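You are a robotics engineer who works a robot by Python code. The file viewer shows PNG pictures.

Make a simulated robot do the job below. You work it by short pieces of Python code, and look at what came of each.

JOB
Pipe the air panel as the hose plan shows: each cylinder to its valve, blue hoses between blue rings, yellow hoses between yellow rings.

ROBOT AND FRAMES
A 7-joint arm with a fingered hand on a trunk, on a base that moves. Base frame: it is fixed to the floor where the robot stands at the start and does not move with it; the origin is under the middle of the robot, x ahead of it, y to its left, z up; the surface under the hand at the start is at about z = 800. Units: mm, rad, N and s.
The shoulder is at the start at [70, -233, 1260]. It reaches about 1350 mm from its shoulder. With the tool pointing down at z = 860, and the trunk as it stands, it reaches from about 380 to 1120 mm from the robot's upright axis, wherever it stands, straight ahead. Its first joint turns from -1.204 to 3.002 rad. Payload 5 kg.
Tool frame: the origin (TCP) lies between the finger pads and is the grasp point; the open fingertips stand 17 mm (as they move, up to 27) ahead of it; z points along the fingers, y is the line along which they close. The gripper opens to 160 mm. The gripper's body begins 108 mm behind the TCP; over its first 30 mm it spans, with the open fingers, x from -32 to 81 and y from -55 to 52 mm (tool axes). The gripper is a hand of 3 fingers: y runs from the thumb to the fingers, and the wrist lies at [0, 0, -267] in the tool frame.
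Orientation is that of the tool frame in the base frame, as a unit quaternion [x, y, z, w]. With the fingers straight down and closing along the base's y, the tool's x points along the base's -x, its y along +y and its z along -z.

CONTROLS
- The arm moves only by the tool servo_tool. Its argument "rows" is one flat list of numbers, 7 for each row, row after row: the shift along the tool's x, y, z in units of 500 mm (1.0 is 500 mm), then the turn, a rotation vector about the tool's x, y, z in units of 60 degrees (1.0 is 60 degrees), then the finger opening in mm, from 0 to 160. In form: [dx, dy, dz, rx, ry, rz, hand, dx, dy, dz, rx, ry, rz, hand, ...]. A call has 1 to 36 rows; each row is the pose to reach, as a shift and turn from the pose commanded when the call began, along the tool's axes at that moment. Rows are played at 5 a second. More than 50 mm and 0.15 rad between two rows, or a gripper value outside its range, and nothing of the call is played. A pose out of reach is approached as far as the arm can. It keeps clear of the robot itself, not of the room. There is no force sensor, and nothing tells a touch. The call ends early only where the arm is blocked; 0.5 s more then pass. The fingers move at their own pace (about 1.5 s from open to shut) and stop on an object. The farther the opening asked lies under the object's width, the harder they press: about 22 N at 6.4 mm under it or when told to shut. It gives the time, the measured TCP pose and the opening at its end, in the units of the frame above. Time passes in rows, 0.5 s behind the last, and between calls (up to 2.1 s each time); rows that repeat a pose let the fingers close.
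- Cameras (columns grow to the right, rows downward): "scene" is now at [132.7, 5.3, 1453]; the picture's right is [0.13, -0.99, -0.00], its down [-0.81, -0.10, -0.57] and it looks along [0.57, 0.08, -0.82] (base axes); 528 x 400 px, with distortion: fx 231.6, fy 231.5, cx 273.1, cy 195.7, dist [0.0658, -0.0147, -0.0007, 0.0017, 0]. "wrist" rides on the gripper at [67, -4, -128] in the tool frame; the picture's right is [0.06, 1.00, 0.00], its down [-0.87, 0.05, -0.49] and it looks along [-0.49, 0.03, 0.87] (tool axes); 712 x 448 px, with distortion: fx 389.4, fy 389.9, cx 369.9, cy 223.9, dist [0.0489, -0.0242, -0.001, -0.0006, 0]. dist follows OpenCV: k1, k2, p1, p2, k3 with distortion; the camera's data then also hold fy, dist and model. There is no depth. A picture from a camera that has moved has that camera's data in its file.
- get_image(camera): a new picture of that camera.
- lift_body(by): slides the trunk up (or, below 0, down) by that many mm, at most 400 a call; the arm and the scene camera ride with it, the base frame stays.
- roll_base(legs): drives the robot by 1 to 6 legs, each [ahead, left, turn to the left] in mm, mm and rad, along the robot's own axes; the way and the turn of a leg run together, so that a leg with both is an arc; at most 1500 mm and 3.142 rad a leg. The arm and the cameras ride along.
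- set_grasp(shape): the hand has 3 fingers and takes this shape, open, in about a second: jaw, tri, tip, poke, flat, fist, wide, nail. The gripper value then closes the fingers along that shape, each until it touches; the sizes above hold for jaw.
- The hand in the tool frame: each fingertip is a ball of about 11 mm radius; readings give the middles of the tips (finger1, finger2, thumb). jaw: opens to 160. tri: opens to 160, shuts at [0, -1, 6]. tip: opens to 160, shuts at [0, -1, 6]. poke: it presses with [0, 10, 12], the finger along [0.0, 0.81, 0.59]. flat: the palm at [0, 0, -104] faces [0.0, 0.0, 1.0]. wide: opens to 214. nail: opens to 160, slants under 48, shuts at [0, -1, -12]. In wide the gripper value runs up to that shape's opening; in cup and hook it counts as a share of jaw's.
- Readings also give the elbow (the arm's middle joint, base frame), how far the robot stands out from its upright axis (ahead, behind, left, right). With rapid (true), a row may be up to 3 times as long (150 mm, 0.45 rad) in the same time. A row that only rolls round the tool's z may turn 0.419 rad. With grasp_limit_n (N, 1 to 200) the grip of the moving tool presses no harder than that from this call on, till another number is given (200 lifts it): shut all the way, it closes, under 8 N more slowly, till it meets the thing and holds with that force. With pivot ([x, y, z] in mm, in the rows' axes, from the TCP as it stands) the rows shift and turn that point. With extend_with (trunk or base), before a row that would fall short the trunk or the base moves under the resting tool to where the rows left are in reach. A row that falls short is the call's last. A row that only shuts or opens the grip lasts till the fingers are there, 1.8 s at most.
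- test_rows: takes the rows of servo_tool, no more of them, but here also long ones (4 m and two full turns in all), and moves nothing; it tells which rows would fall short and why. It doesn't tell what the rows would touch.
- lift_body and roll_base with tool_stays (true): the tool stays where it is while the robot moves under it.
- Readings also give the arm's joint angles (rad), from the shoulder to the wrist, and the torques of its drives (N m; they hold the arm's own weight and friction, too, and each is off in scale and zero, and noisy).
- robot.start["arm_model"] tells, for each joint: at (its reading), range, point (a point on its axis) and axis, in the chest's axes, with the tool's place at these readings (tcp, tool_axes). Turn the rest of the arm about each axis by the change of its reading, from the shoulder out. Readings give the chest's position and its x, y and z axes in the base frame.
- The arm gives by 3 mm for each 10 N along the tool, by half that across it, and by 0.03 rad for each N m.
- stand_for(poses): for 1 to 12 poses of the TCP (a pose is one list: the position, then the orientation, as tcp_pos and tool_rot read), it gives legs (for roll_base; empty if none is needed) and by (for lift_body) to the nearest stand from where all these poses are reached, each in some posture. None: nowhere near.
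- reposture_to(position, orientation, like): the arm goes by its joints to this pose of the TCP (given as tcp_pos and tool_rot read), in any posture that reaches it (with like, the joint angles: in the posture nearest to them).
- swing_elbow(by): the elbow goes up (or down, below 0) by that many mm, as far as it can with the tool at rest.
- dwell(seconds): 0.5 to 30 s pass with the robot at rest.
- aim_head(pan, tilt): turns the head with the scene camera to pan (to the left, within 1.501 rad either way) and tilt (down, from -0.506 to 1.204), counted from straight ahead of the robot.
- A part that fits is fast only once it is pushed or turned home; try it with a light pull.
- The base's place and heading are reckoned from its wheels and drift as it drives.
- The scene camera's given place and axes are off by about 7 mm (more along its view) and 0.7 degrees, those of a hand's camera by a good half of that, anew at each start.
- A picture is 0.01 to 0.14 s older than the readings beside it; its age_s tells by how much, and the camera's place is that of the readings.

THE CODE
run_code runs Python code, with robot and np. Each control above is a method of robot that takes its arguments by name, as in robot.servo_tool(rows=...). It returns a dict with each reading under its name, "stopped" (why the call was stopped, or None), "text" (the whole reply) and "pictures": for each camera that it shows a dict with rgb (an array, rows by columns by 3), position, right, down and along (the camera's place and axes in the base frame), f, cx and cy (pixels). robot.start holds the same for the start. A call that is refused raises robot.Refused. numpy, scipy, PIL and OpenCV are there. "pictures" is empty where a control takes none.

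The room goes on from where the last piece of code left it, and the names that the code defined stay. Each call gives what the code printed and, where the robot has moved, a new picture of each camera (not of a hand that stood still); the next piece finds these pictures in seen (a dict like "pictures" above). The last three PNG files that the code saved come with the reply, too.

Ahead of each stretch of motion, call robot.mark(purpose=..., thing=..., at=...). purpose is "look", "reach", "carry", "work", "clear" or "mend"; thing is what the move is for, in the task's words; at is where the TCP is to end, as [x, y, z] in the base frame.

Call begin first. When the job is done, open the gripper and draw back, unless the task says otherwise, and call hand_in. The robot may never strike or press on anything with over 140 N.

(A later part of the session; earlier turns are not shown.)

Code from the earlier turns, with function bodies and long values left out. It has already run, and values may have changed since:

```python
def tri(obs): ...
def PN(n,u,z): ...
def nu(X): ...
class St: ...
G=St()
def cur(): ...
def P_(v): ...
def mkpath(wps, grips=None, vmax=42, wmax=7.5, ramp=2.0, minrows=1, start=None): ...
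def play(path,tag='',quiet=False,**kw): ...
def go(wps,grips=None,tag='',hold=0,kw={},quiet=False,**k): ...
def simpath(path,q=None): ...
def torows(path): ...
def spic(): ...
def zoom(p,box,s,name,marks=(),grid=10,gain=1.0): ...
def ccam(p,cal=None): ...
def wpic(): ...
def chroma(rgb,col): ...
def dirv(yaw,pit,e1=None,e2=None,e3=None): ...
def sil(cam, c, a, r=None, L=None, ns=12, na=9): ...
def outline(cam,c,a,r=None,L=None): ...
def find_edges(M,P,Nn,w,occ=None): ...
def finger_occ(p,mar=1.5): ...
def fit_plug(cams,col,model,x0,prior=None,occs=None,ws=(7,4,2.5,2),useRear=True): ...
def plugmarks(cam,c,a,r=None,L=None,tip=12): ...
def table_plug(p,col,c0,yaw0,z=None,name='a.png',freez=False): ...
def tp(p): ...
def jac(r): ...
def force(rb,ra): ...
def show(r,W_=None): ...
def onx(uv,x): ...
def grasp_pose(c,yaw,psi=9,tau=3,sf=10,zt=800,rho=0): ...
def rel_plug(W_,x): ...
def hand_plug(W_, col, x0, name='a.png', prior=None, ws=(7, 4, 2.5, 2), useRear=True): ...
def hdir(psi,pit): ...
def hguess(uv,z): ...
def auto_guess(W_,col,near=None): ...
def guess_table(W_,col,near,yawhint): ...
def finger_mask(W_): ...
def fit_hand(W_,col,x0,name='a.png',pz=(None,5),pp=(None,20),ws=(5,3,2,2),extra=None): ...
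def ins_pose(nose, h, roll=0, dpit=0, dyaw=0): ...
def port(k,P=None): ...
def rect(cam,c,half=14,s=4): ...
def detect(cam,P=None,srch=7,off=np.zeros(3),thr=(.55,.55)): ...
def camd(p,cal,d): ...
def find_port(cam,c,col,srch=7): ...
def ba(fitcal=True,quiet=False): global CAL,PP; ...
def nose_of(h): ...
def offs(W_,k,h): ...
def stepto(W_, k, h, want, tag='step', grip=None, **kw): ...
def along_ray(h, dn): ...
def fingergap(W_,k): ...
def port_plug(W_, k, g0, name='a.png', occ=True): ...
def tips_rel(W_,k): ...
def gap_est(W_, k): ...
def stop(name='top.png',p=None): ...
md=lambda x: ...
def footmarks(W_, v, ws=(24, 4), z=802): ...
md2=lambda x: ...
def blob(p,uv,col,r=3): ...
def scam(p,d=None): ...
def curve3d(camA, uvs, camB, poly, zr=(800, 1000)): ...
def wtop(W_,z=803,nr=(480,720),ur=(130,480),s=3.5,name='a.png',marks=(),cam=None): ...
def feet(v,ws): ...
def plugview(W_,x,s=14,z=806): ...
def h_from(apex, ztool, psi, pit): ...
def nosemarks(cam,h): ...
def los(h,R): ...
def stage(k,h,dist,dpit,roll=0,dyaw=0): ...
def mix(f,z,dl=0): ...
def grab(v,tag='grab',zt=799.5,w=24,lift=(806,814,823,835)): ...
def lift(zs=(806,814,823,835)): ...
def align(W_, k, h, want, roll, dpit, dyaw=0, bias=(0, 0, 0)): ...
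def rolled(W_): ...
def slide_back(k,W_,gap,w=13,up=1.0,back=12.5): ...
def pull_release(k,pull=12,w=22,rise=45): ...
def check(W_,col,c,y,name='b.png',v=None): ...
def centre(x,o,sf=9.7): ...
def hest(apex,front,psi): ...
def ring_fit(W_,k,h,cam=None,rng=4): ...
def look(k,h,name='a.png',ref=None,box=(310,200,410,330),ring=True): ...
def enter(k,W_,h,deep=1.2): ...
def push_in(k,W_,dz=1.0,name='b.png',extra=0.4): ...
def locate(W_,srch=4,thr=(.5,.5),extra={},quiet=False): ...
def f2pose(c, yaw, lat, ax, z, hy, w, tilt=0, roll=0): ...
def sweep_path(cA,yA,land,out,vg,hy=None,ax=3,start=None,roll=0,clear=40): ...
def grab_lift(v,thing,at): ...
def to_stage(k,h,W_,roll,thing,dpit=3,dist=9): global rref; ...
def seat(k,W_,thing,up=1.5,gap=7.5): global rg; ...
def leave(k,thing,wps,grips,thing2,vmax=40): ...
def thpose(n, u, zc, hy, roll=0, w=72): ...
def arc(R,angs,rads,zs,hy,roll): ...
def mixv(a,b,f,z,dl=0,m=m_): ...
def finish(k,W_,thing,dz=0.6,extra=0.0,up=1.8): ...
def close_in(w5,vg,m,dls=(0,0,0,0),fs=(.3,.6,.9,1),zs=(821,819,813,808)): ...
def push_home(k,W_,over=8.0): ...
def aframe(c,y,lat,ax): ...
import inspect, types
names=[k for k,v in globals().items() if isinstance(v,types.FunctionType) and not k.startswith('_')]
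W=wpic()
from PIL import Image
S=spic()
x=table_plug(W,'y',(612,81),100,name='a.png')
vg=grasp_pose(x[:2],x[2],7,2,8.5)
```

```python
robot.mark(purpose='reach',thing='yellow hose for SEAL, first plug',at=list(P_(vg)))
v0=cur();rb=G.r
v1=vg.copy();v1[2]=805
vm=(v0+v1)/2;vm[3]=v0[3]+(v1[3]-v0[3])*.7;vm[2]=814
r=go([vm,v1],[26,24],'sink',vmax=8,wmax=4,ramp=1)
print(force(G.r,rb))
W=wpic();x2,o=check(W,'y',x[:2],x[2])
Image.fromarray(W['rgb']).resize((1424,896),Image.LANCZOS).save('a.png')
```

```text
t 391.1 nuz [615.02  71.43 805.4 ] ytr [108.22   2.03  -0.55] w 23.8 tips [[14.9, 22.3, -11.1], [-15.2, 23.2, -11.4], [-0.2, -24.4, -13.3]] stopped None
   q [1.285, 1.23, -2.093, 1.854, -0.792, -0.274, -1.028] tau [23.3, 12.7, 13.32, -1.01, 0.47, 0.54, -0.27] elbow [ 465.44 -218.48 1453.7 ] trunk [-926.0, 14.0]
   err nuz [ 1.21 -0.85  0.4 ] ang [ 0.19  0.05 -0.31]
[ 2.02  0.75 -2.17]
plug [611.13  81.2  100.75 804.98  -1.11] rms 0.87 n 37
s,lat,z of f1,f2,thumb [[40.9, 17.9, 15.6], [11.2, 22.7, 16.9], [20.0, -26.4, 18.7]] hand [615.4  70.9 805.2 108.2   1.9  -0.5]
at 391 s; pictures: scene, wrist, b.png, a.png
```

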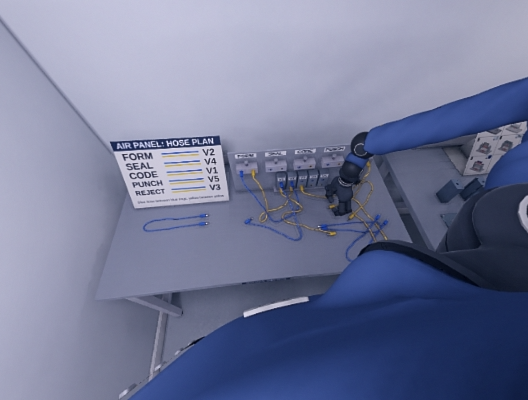

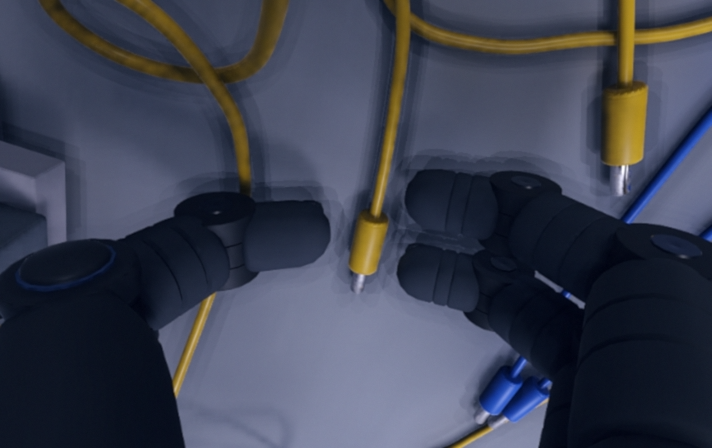

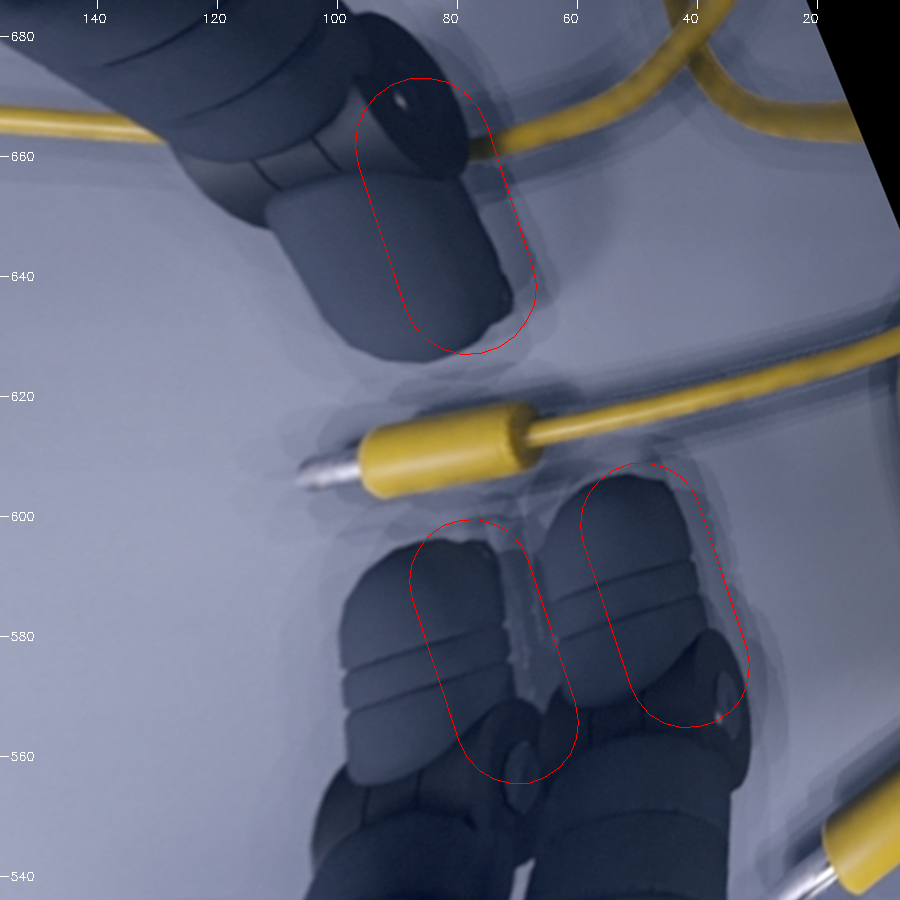

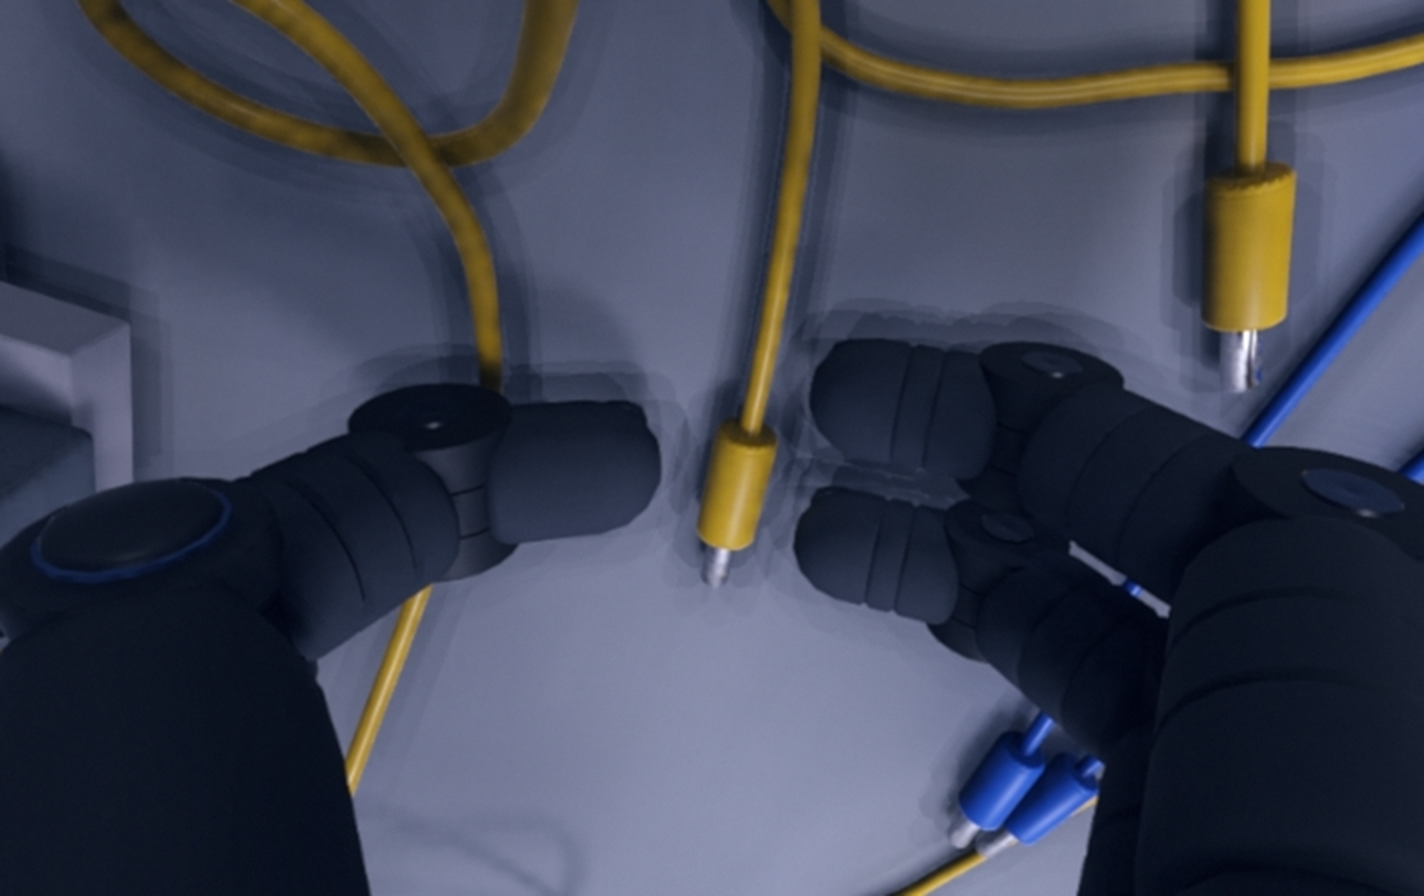

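```python
v=centre(x2,o,10.3);print(v-cur())
W=grab_lift(v,'yellow hose for SEAL to V4',PN(*port('V4y')))
S=spic();wtop(S,804,(300,760),(-230,400),2,'top.png',cam=scam(S))
```

```text
[-1.23  0.71  0.    0.    0.    0.  ]
closed 0.9 [[14.8, 6.6, -11.0], [-15.1, 10.0, -10.7], [0.7, -16.7, -13.2]] [614.78  72.73 799.4 ]
0.2 [[14.8, 6.6, -11.0], [-15.2, 9.2, -11.1], [0.2, -15.9, -12.9]]
at 395 s; pictures: scene, wrist, a.png, top.png
```

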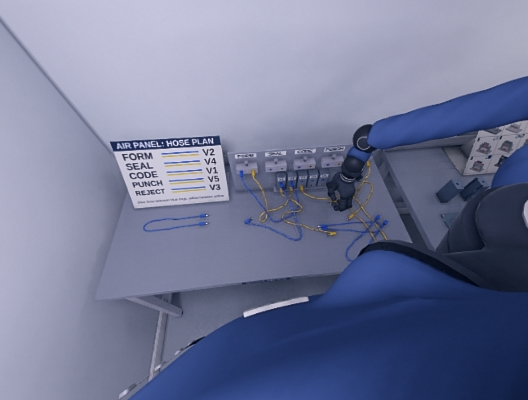

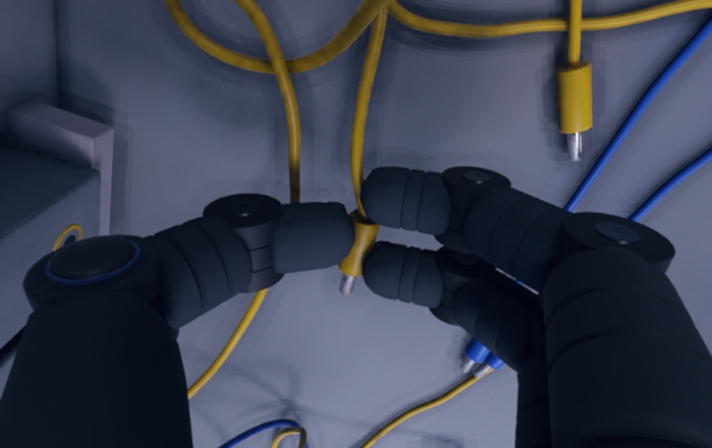

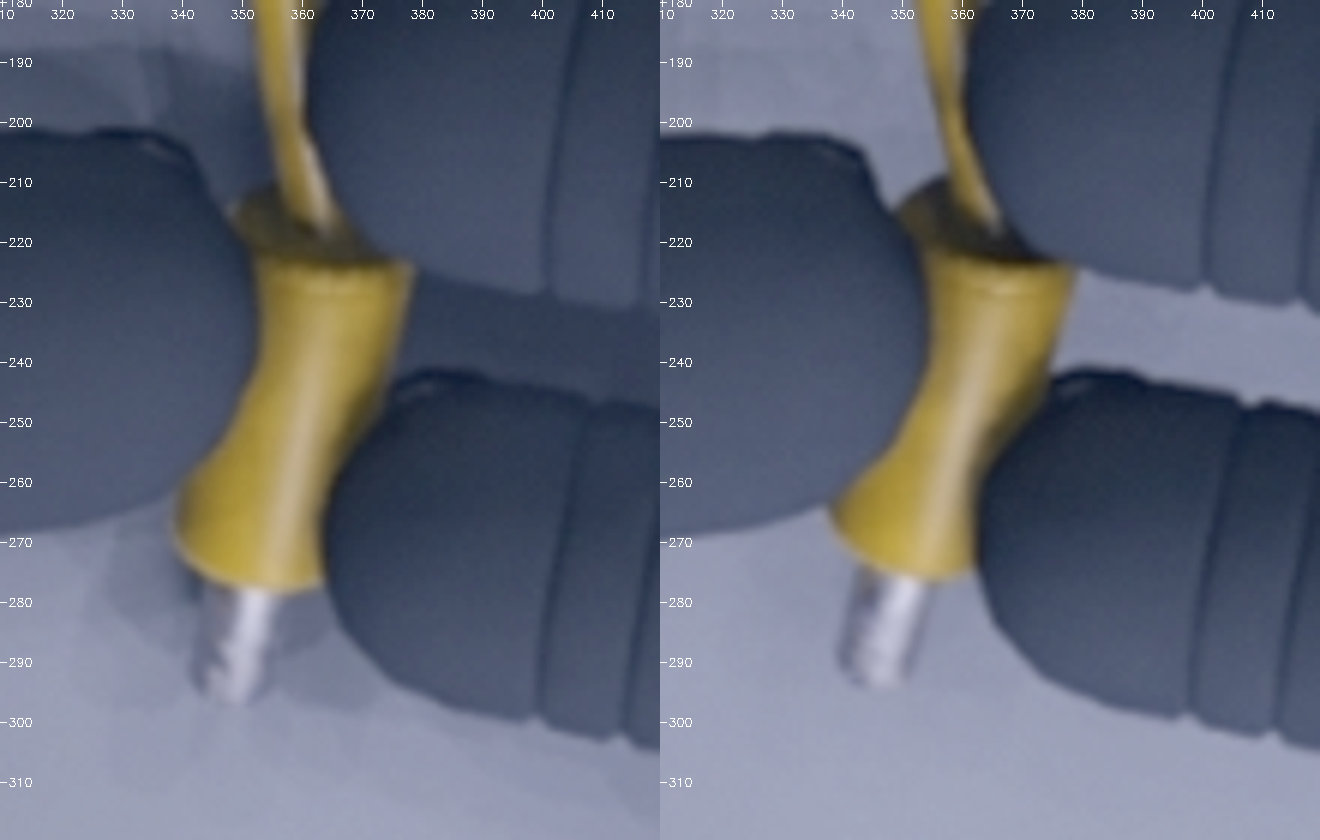

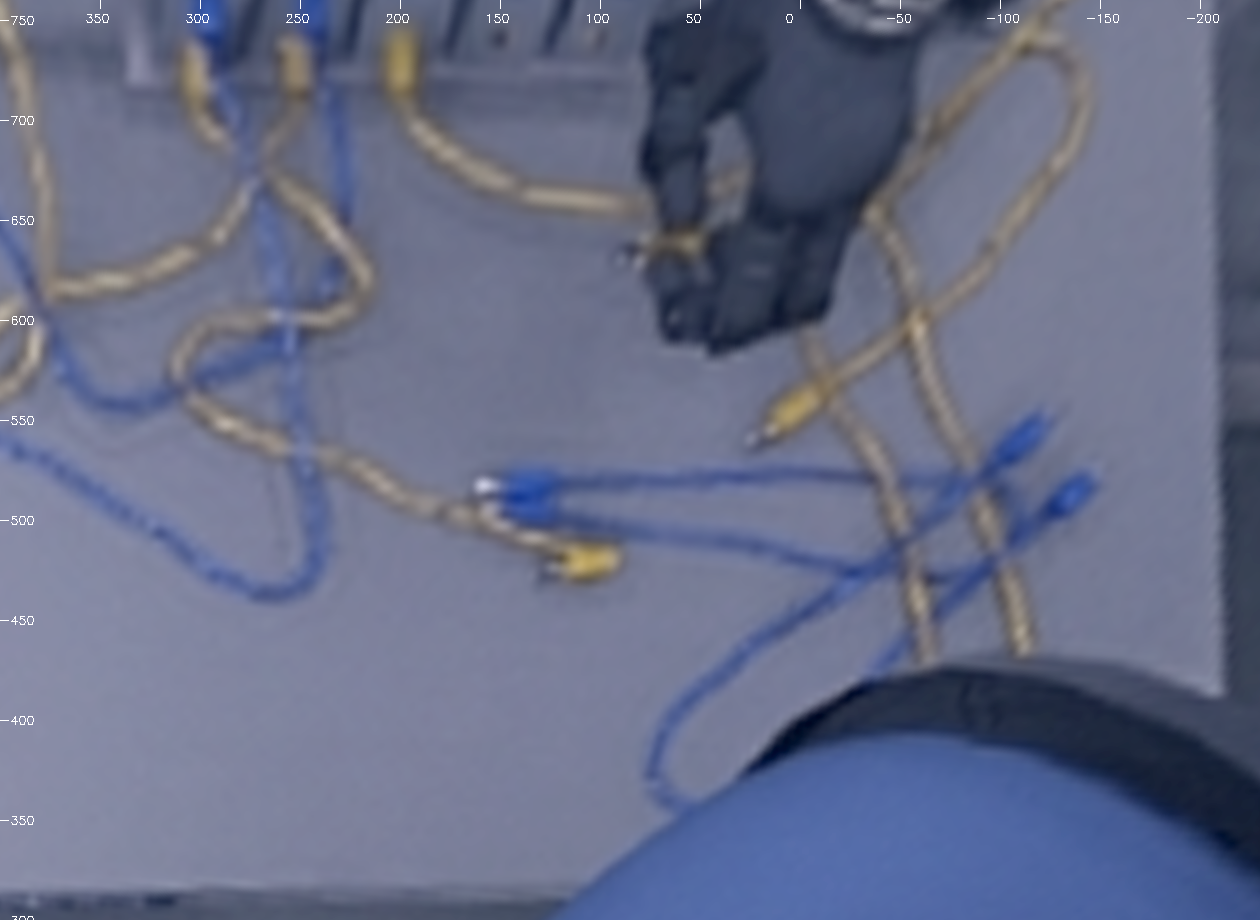

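```python
h=hest((346.3,294.5),276,5);print(h)
k='V4y';vs=stage(k,h,50,3,roll=14);print(vs)
print(nu(np.array([70,-233,1260.])), G.r['chest position'])
for top in ([410,600,1320,100,0,0],[420,560,1320,90,0,0],[420,560,1330,90,25,0],[430,500,1330,70,0,0],[400,650,1300,100,0,0]):
    wps=[[560,100,850,120,2,0],[470,160,855,135,2,0],[400,280,880,125,2,0],[390,450,1030,110,2,0],top]
    p=mkpath(wps,[0]*5,vmax=48)
    print(top,len(p));simpath(p)
    print(robot.test_rows(rows=torows(p))['text'][:600])
```

```text
[-7.14 -4.48 -5.56  5.    5.2 ]
[640.69 155.75 875.52   6.65   9.49  13.21]
[ 142.73 -197.02 1260.  ] [98.9, 382.7, 1533.9]
[410, 600, 1320, 100, 0, 0] 21
  ok [ 2.09  0.3  -1.76  2.29 -1.22  0.35  0.59] elbow [ 598.5   229.99 1799.82]
every row is in reach
fingertips at the last pose, as now bent (base frame): [[575.0, 418.0, 1330.0], [578.0, 448.0, 1330.0], [600.0, 429.0, 1332.0]]
[420, 560, 1320, 90, 0, 0] 21
  ok [ 2.1   0.38 -1.77  2.34 -1.23  0.35  0.73] elbow [ 601.11  185.44 1796.51]
every row is in reach
fingertips at the last pose, as now bent (base frame): [[569.0, 379.0, 1330.0], [577.0, 408.0, 1330.0], [596.0, 386.0, 1332.0]]
[420, 560, 1330, 90, 25, 0] 21
  fail at [ 406.59  543.66 1238.8    95.26   15.63    0.      0.  ] [ 1.75  0.58 -1.62  2.48 -1.26 -0.01  0.59] 3.4 0.01
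would fall short: row 20, 21 (row 20: joint 3, 4 at its end (1 is at the shoulder); short by 34.0 mm and 0.07 rad; the last pose is in reach with the trunk moved by -50.0 mm; with extend_with the robot looks for a place from which the rows are in reach)
fingertips at the last pose, as now bent (base frame): [[568.0, 376.0, 1333.0], [575.0, 402.0, 1345.0], [594.0, 380.0, 1341.0]]
[430, 500, 1330, 70, 0, 0] 21
  ok [ 2.13  0.5  -1.78  2.42 -1.24  0.37  1.04] elbow [ 593.14  114.36 1798.41]
every row is in reach
fingertips at the last pose, as now bent (base frame): [[555.0, 324.0, 1340.0], [573.0, 348.0, 1340.0], [583.0, 321.0, 1342.0]]
[400, 650, 1300, 100, 0, 0] 21
  ok [ 2.05  0.2  -1.77  2.21 -1.21  0.32  0.61] elbow [ 598.48  288.26 1786.15]
every row is in reach
fingertips at the last pose, as now bent (base frame): [[582.0, 469.0, 1310.0], [585.0, 499.0, 1310.0], [607.0, 480.0, 1312.0]]
at 395 s; pictures: scene, wrist
```

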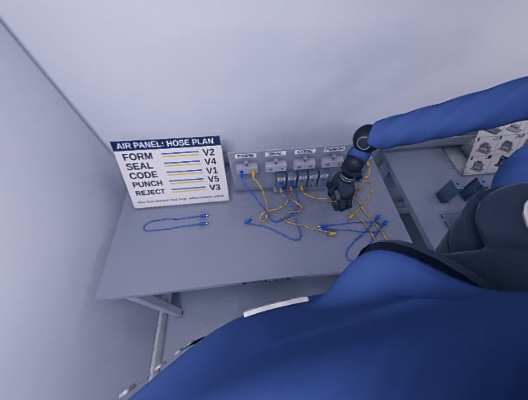

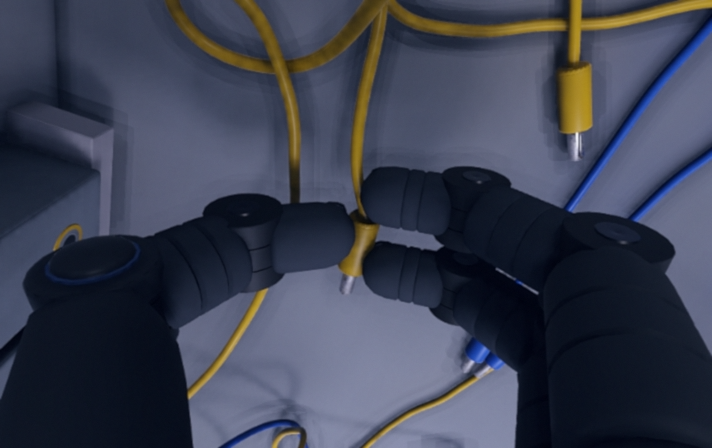

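```python
robot.mark(purpose='carry',thing='yellow hose for SEAL: draw it out of the heap',at=list(PN(385,340,950)))
r=go([[555,108,855,118,2,0],[455,175,880,130,2,0],[385,340,950,120,2,0]],[0]*3,'tow',vmax=36)
S=spic();wtop(S,804,(300,780),(-230,500),2,'top.png',cam=scam(S))
```

```text
t 398.3 nuz [385.02 339.93 949.1 ] ytr [120.07   1.7   -0.08] w 0.1 tips [[14.8, 6.6, -11.0], [-15.2, 9.2, -11.1], [0.2, -15.9, -12.9]] stopped None
   q [1.379, 0.768, -2.073, 2.438, -1.206, -0.565, -0.173] tau [29.94, 5.4, 12.2, 3.48, 0.26, 0.48, -0.37] elbow [ 616.57   -7.23 1434.8 ] trunk [-926.0, 14.0]
   err nuz [ 0.02 -0.07 -0.9 ] ang [ 0.07 -0.3  -0.08]
at 398 s; pictures: scene, wrist, top.png
```

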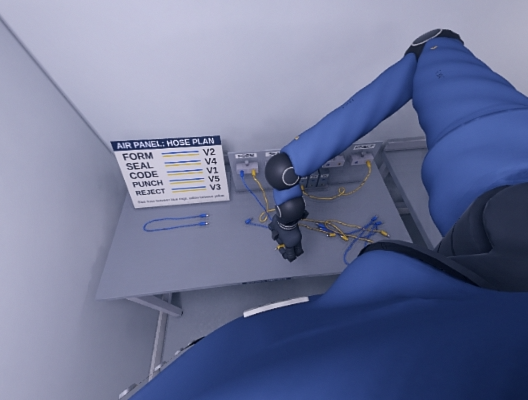

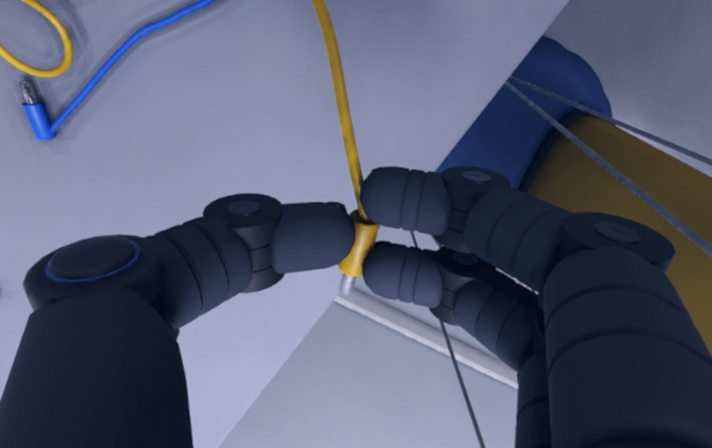

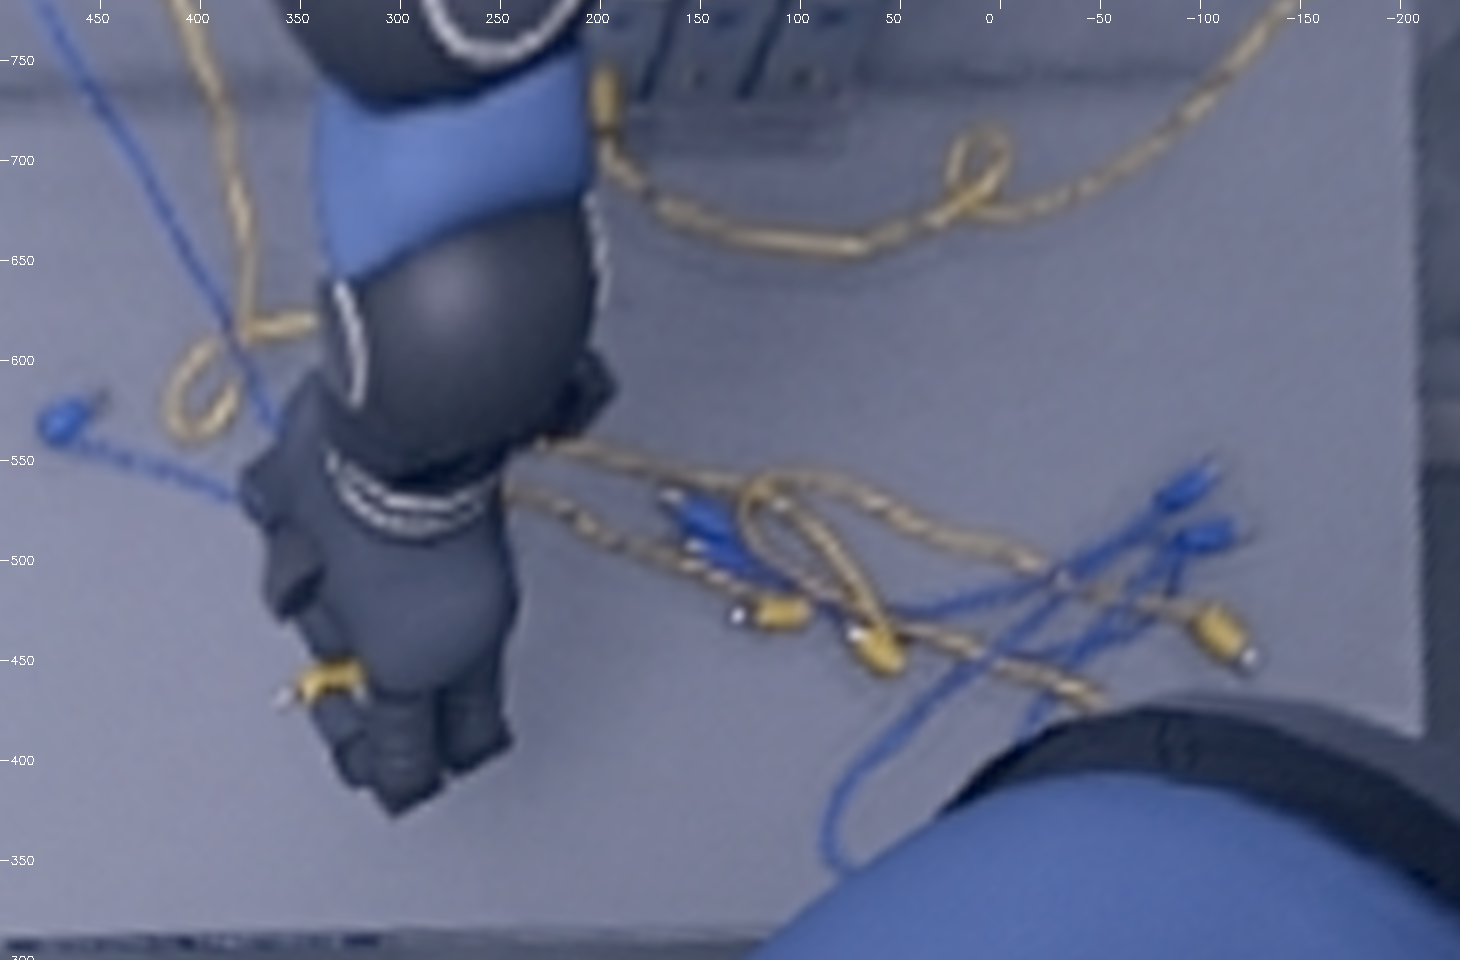

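```python
zoom(S,(295,195,400,265),13,'a.png',gain=1.3)
W=wpic();print(G.r['fingertips'])
```

```text
[[14.8, 6.6, -11.0], [-15.2, 9.2, -11.1], [0.2, -15.9, -12.9]]
at 398 s; pictures: a.png
```

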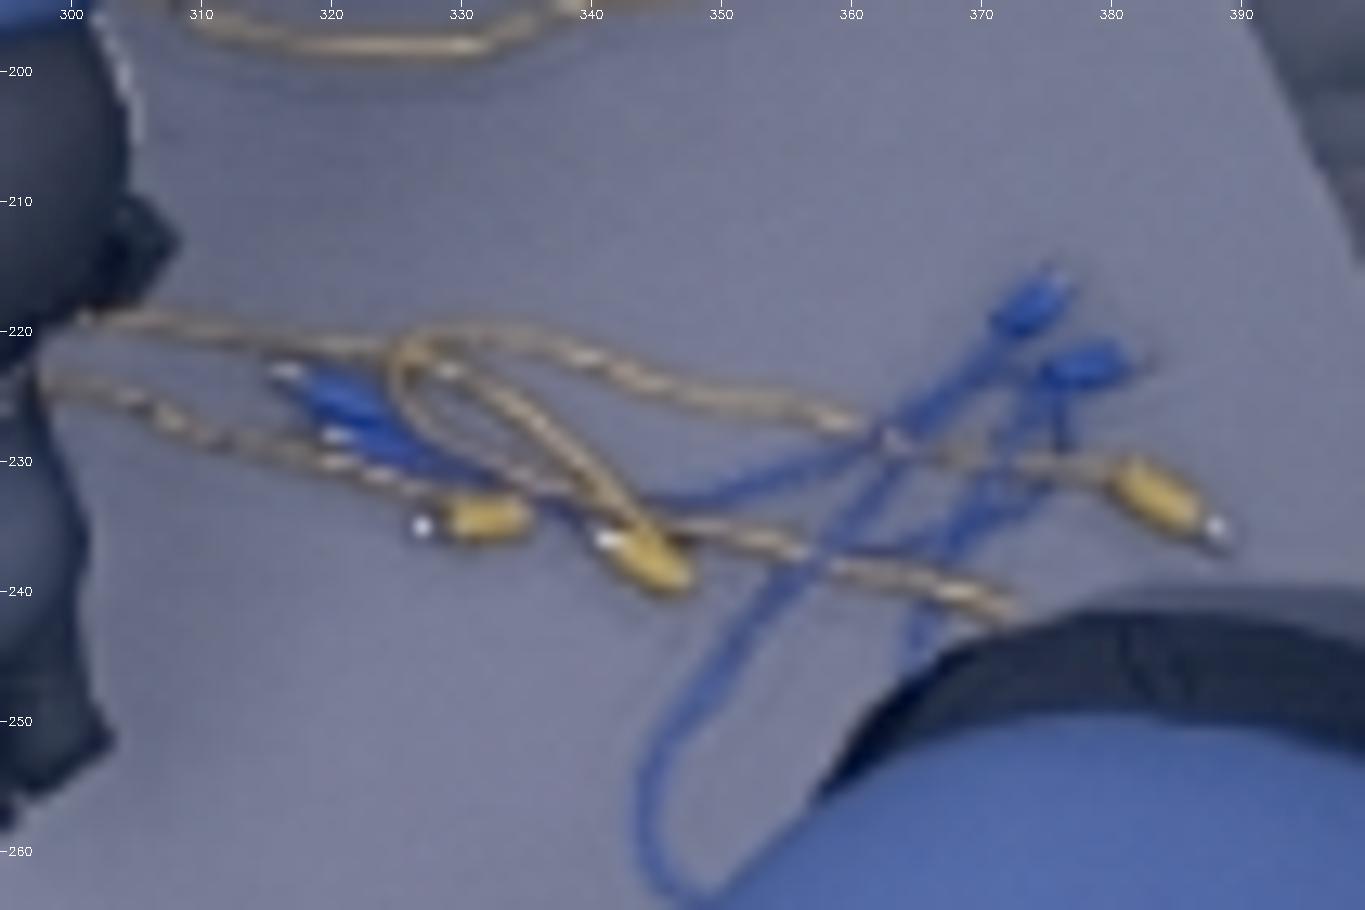

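```python
robot.mark(purpose='carry',thing='yellow hose for SEAL: lift it clear of the heap',at=list(PN(415,480,1230)))
r=go([[400,400,1070,112,2,0],[415,480,1230,100,2,0]],[0]*2,'lift clear',vmax=36)
S=spic();zoom(S,(230,130,400,280),8,'a.png',gain=1.3)
```

```text
!!! SHORT 187.9 12.2
t: 401.1
tcp_pos: [509.8, 243.5, 1061.7]
tool_rot: [0.725, -0.688, -0.015, -0.011]
gripper_width: 0.1
shape: nail
fingertips: [[14.8, 6.6, -11.0], [-15.2, 9.2, -11.1], [0.2, -15.9, -12.9]]
joint angles: [2.018, 0.344, -2.555, 2.519, -0.675, -0.318, 0.171]
joint torques: [35.64, -1.62, 9.11, -2.06, 0.34, 0.36, -0.48]
elbow: [658.7, -14.0, 1736.9]
out of reach, approached as far as the arm can: row 5 (row 5: joint 3, 4 at its end (1 is at the shoulder); short by 12.0 mm and 0.017 rad)
joints allow a turn about the tool's z of: [2.793, -3.142]
trunk travel left (down, up): [-926.0, 14.0]
robot x, y, heading: [94.8, 394.3, -0.001]
stands out: [654.0, 280.0, 280.0, 502.0]
chest position: [100.7, 386.6, 1536.2]
chest axes: [[1.0, -0.0024, -0.0041], [0.0024, 1.0, 0.0035], [0.0041, -0.0035, 1.0]]
head pan, tilt: [-0.419, 0.979]
at 402 s; pictures: scene, wrist, a.png
```

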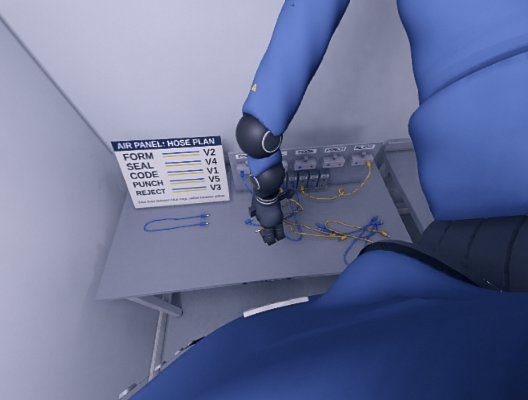

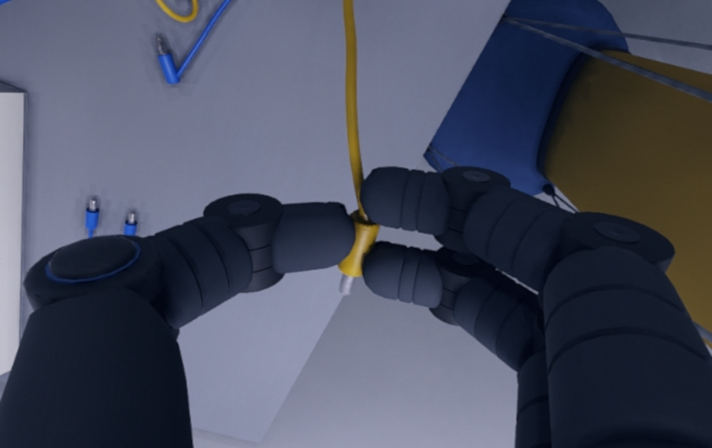

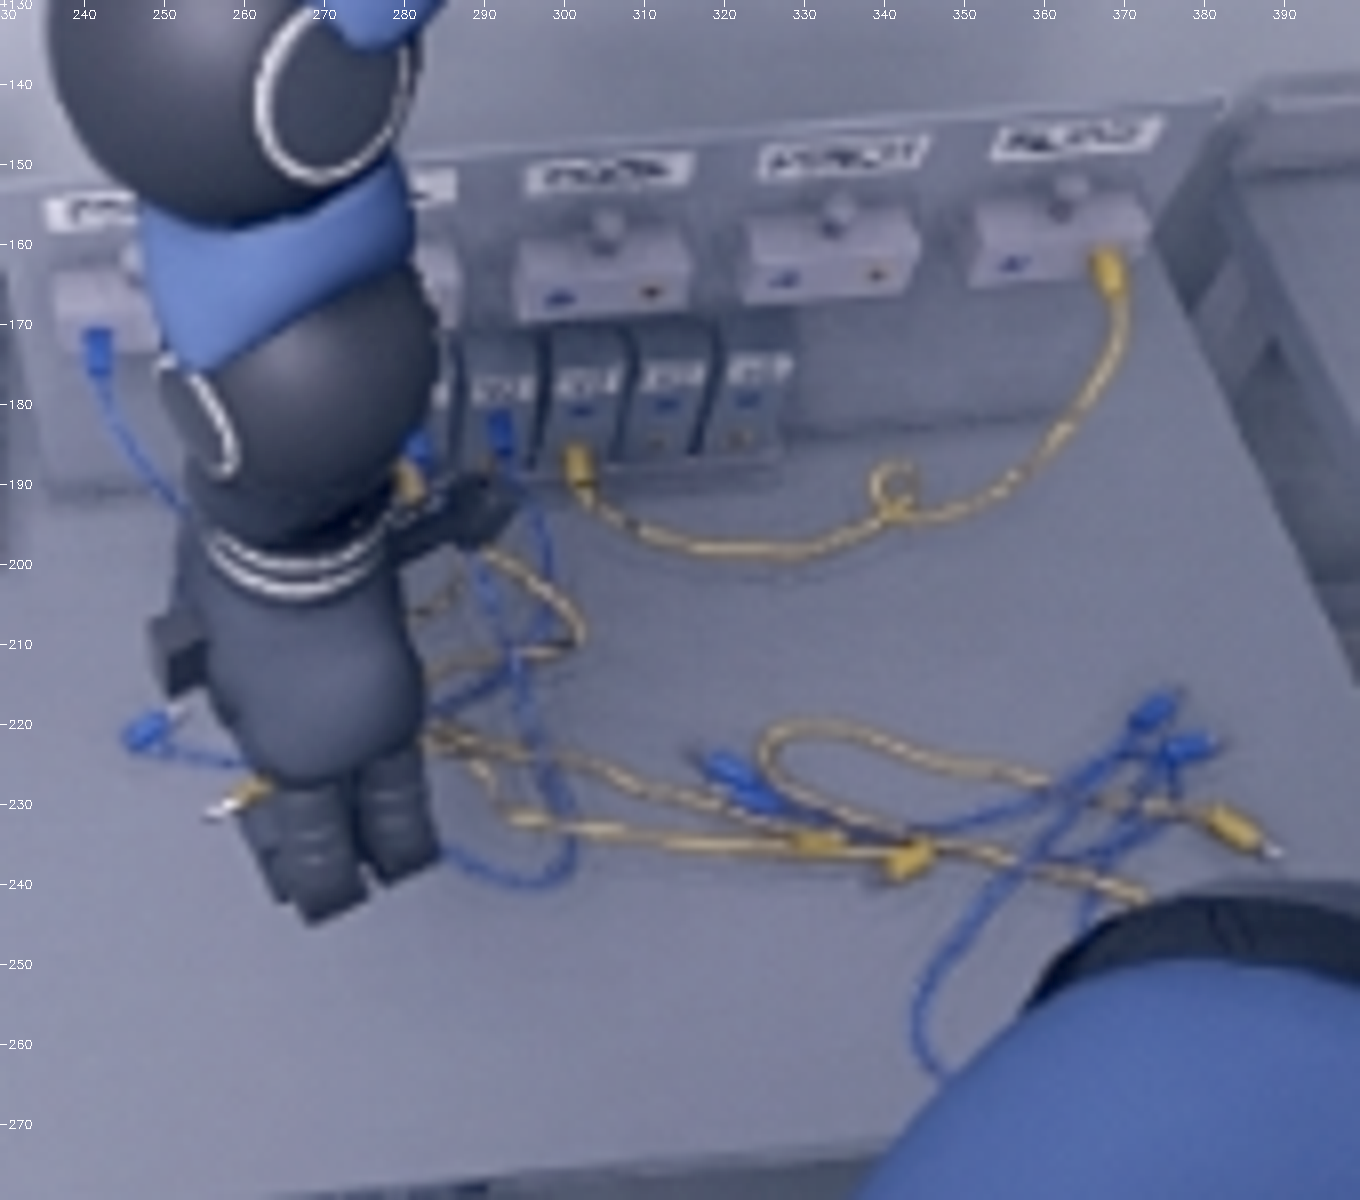

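```python
print(cur())
for wps in ([[415,500,1120,108,2,0],[415,600,1320,100,2,0]],[[420,520,1110,108,2,0],[420,620,1320,100,2,0]],[[430,500,1110,108,2,0],[430,600,1320,95,2,0]]):
    p=mkpath(wps,[0]*len(wps),vmax=36);simpath(p)
    p2=mkpath([[480,450,1170,65,4,4],[575,250,990,25,8,10],[vs[0]-8,vs[1]+5,vs[2]+40,*vs[3:]]],[0]*3,start=p[-1][:6],vmax=42)
    print(len(p),len(p2),robot.test_rows(rows=torows(np.vstack([p,p2])))['text'][:400])
```

```text
[ 401.36  397.61 1061.7   112.2     2.12    0.27]
  ok [ 2.17  0.32 -1.86  2.31 -1.09  0.34  0.59] elbow [ 581.42  218.41 1834.13]
12 18 every row is in reach
fingertips at the last pose, as now bent (base frame): [[637.0, -48.0, 927.0], [666.0, -54.0, 933.0], [646.0, -74.0, 926.0]]
  ok [ 2.15  0.29 -1.85  2.26 -1.11  0.34  0.57] elbow [ 584.34  235.   1828.02]
13 18 every row is in reach
fingertips at the last pose, as now bent (base frame): [[637.0, -48.0, 927.0], [666.0, -54.0, 933.0], [646.0, -74.0, 926.0]]
  ok [ 2.16  0.33 -1.87  2.29 -1.1   0.34  0.64] elbow [ 584.52  211.83 1829.38]
12 18 every row is in reach
fingertips at the last pose, as now bent (base frame): [[637.0, -48.0, 927.0], [666.0, -54.0, 933.0], [646.0, -74.0, 926.0]]
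at 402 s; pictures: scene, wrist
```

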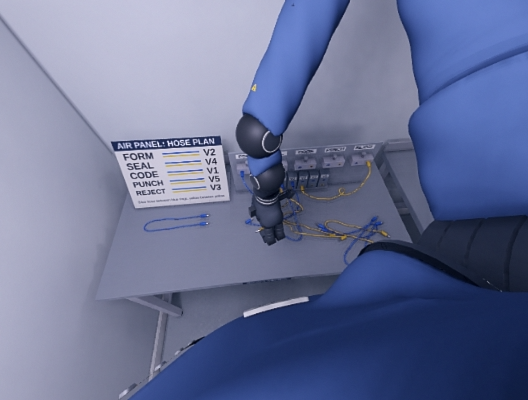

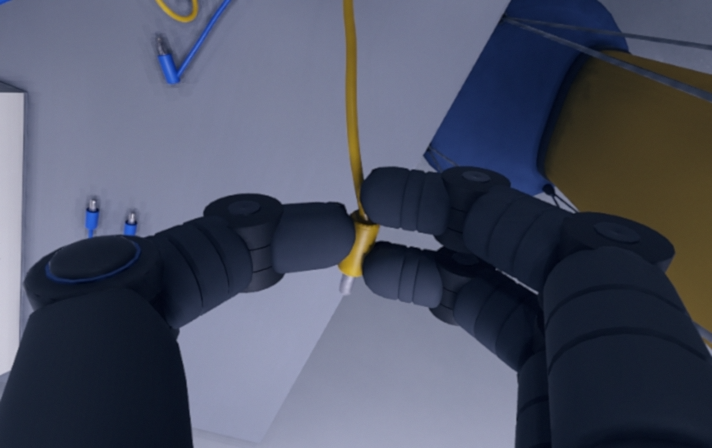

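```python
robot.mark(purpose='carry',thing='yellow hose for SEAL: lift it clear of the heap',at=list(PN(420,620,1315)))
r=go([[420,520,1115,108,2,0],[420,620,1315,95,2,0]],[0]*2,'lift clear',vmax=36)
S=spic();zoom(S,(130,130,400,300),5,'a.png',gain=1.3)
```

```text
t 405.2 nuz [ 418.16  620.32 1314.9 ] ytr [95.3   2.06 -0.16] w 0.1 tips [[14.8, 6.6, -11.0], [-15.2, 9.2, -11.1], [0.2, -15.9, -12.9]] stopped None
   q [2.206, 0.26, -1.906, 2.279, -1.028, 0.339, 0.686] tau [36.44, 4.15, 14.49, -13.37, 0.34, 0.64, -0.55] elbow [ 564.31  247.45 1856.2 ] trunk [-926.0, 14.0]
   err nuz [-1.84  0.32 -0.1 ] ang [ 0.3   0.06 -0.16]
at 406 s; pictures: scene, wrist, a.png
```

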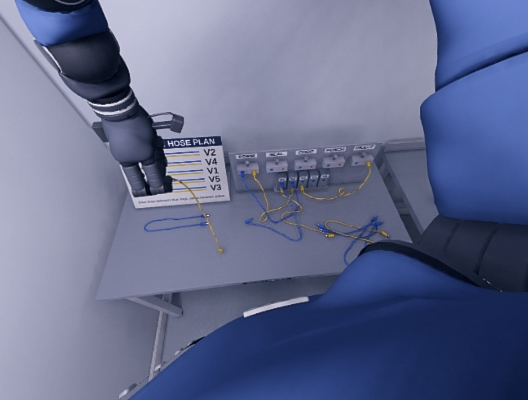

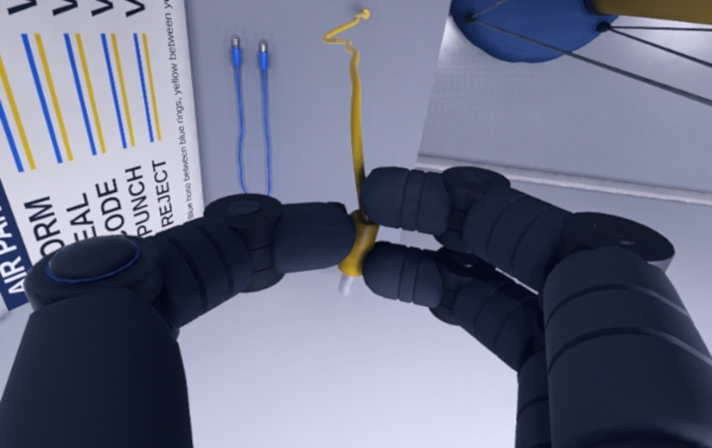

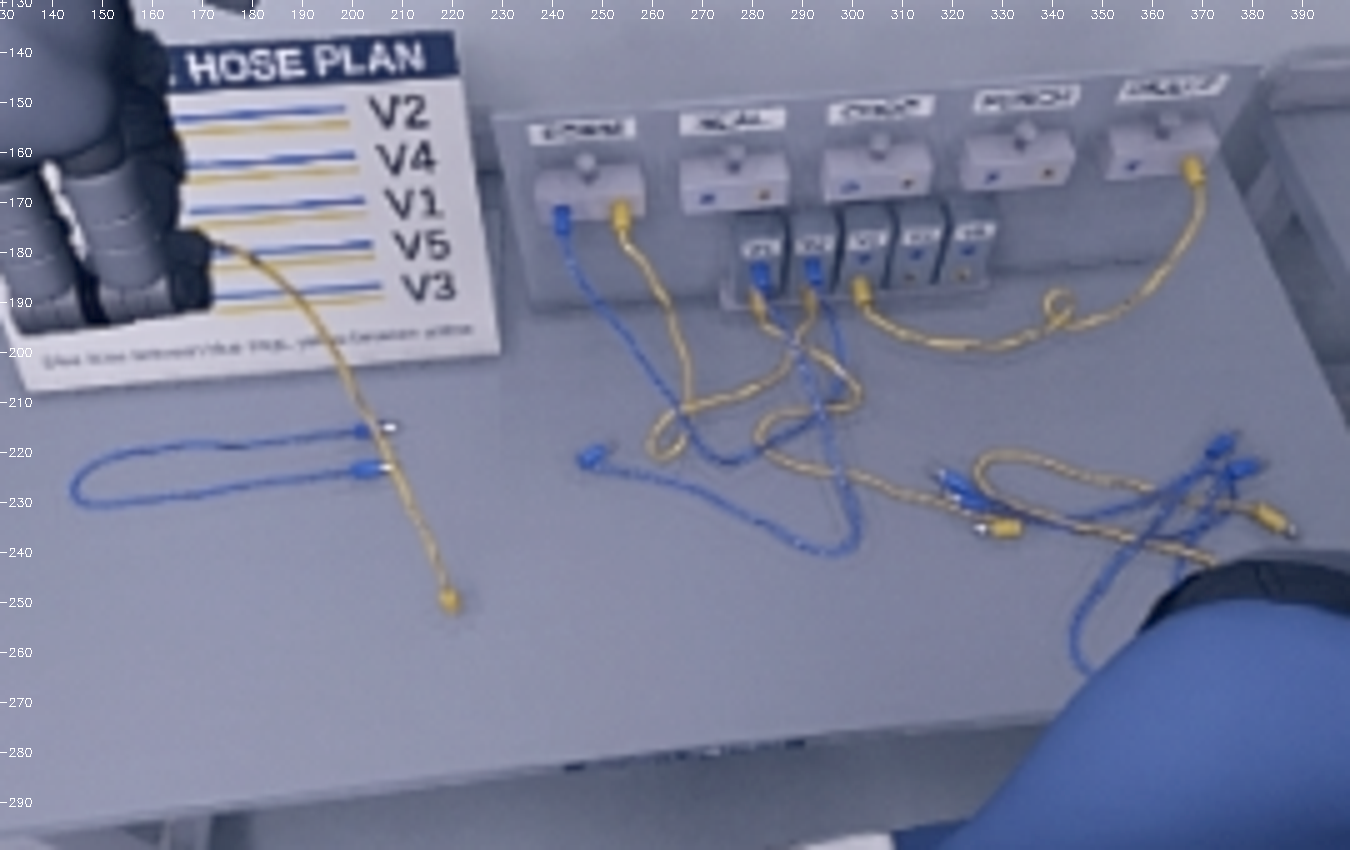

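```python
W=wpic();zoom(W,(300,0,420,90),9,'a.png',gain=1.3)
X=tri([(scam(S),(219.5,249.7)),(ccam(W),(365,15))]);print(X)
try: print(nu(X[0] if isinstance(X,tuple) else X))
except Exception as e: print(e)
wps=[[470,470,1275,75,3,2],[545,320,1190,45,6,6],[615,200,1020,15,9,12],[vs[0]+3,vs[1]+3,vs[2]+45,*vs[3:]]]
p=mkpath(wps,[0]*4,vmax=38);simpath(p);print(len(p),robot.test_rows(rows=torows(p))['text'][:400])
```

```text
(array([598.56, 405.76, 844.9 ]), [np.float64(0.487475466587074), np.float64(0.48747546658710644)])
[431.83 580.04 844.9 ]
  ok [ 1.3   1.34 -1.92  2.02 -0.74 -0.27  0.76] elbow [ 423.38 -255.03 1483.18]
21 every row is in reach
fingertips at the last pose, as now bent (base frame): [[647.0, -54.0, 932.0], [676.0, -59.0, 938.0], [656.0, -79.0, 932.0]]
at 406 s; pictures: scene, wrist, a.png
```

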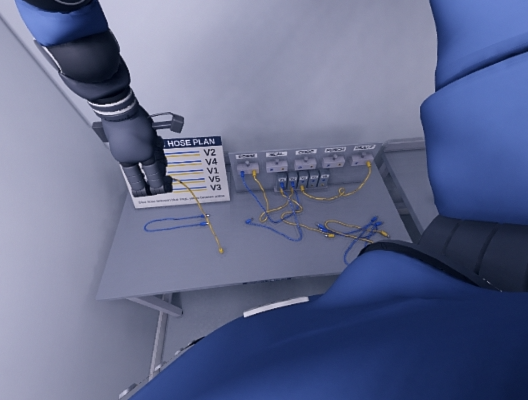

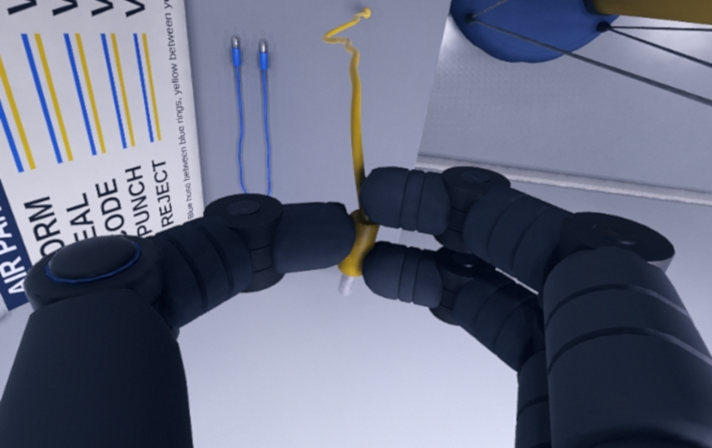

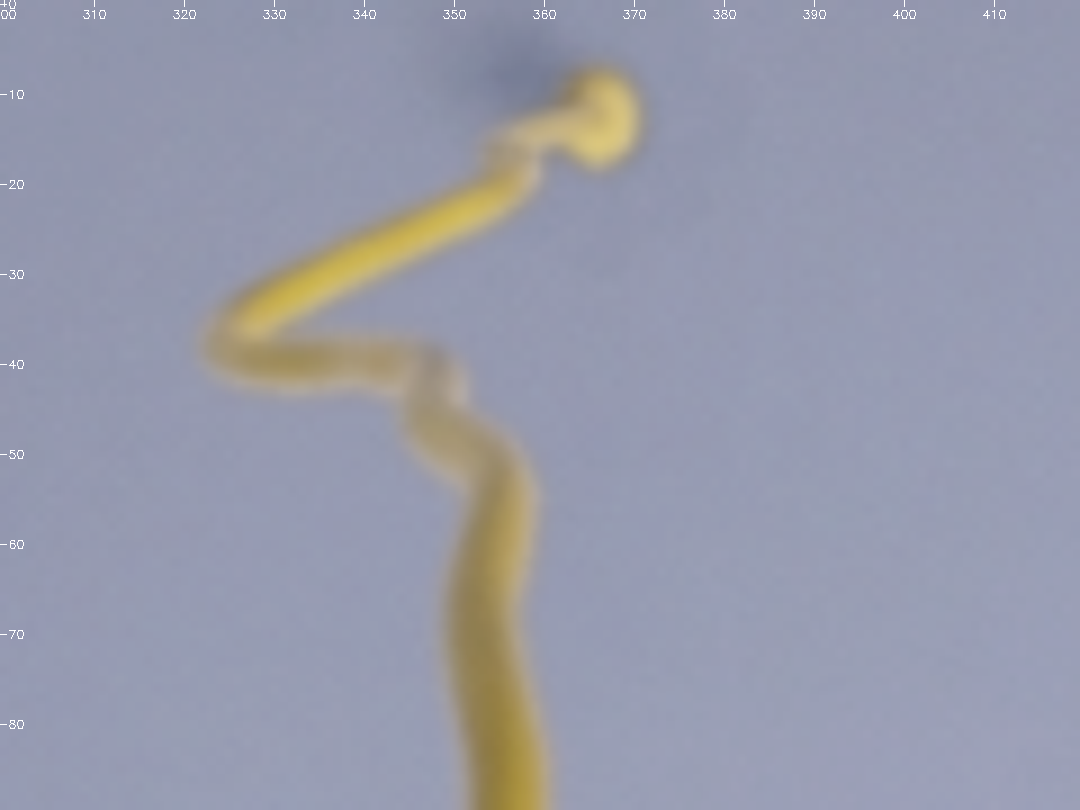

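```python
wps=[[422,560,1297,88,2,0],[460,450,1255,70,3,2],[525,340,1180,45,6,6],[600,220,1040,18,9,11],[vs[0]+3,vs[1]+4,vs[2]+55,*vs[3:]],list(vs+[0,0,8,0,0,0])]
p=mkpath(wps,[0]*6,vmax=36);simpath(p);t=robot.test_rows(rows=torows(p))['text'];print(len(p),t[:200])
if t.startswith('every'):
    robot.mark(purpose='carry',thing='yellow hose for SEAL to V4',at=list(P_(vs)))
    r=play(p,'carry')
    W=look(k,h,'a.png',ring=False)
    S=spic();wtop(S,804,(300,780),(-230,700),1.5,'top.png',cam=scam(S))
```

```text
ok [ 1.22  1.32 -1.91  1.98 -0.67 -0.28  0.72] elbow [ 429.11 -248.7  1466.5 ]
22 every row is in reach
fingertips at the last pose, as now bent (base frame): [[643.0, -56.0, 895.0], [672.0, -61.0, 901.0], [652.0, -82.0, 895.0]]
t 412.0 nuz [640.5 157.6 883.3] ytr [ 7.18  9.55 12.93] w 0.4 tips [[15.0, 6.9, -12.5], [-15.2, 9.2, -11.1], [0.2, -15.9, -12.9]] stopped None
   q [1.452, 1.272, -2.199, 1.997, -0.6, -0.284, 0.761] tau [26.3, 7.08, 13.51, -0.27, 1.28, 0.5, -0.25] elbow [ 454.31 -232.74 1497.2 ] trunk [-926.0, 14.0]
   err nuz [-0.2   1.86 -0.22] ang [ 0.53  0.06 -0.27]
locate ['V4b', 'V5b'] [ 0.47  0.66  1.15  0.11 -0.38  0.22] rms 0.39
nose - port [-33.65  -7.43  41.43] plug yaw,pitch 0.6 3.0
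  cmd-true [-1.53 -3.08 -0.82] w 0.4 [[15.0, 6.9, -12.5], [-15.2, 9.2, -11.1], [0.2, -15.9, -12.9]] F
at 414 s; pictures: scene, wrist, a.png, top.png
```

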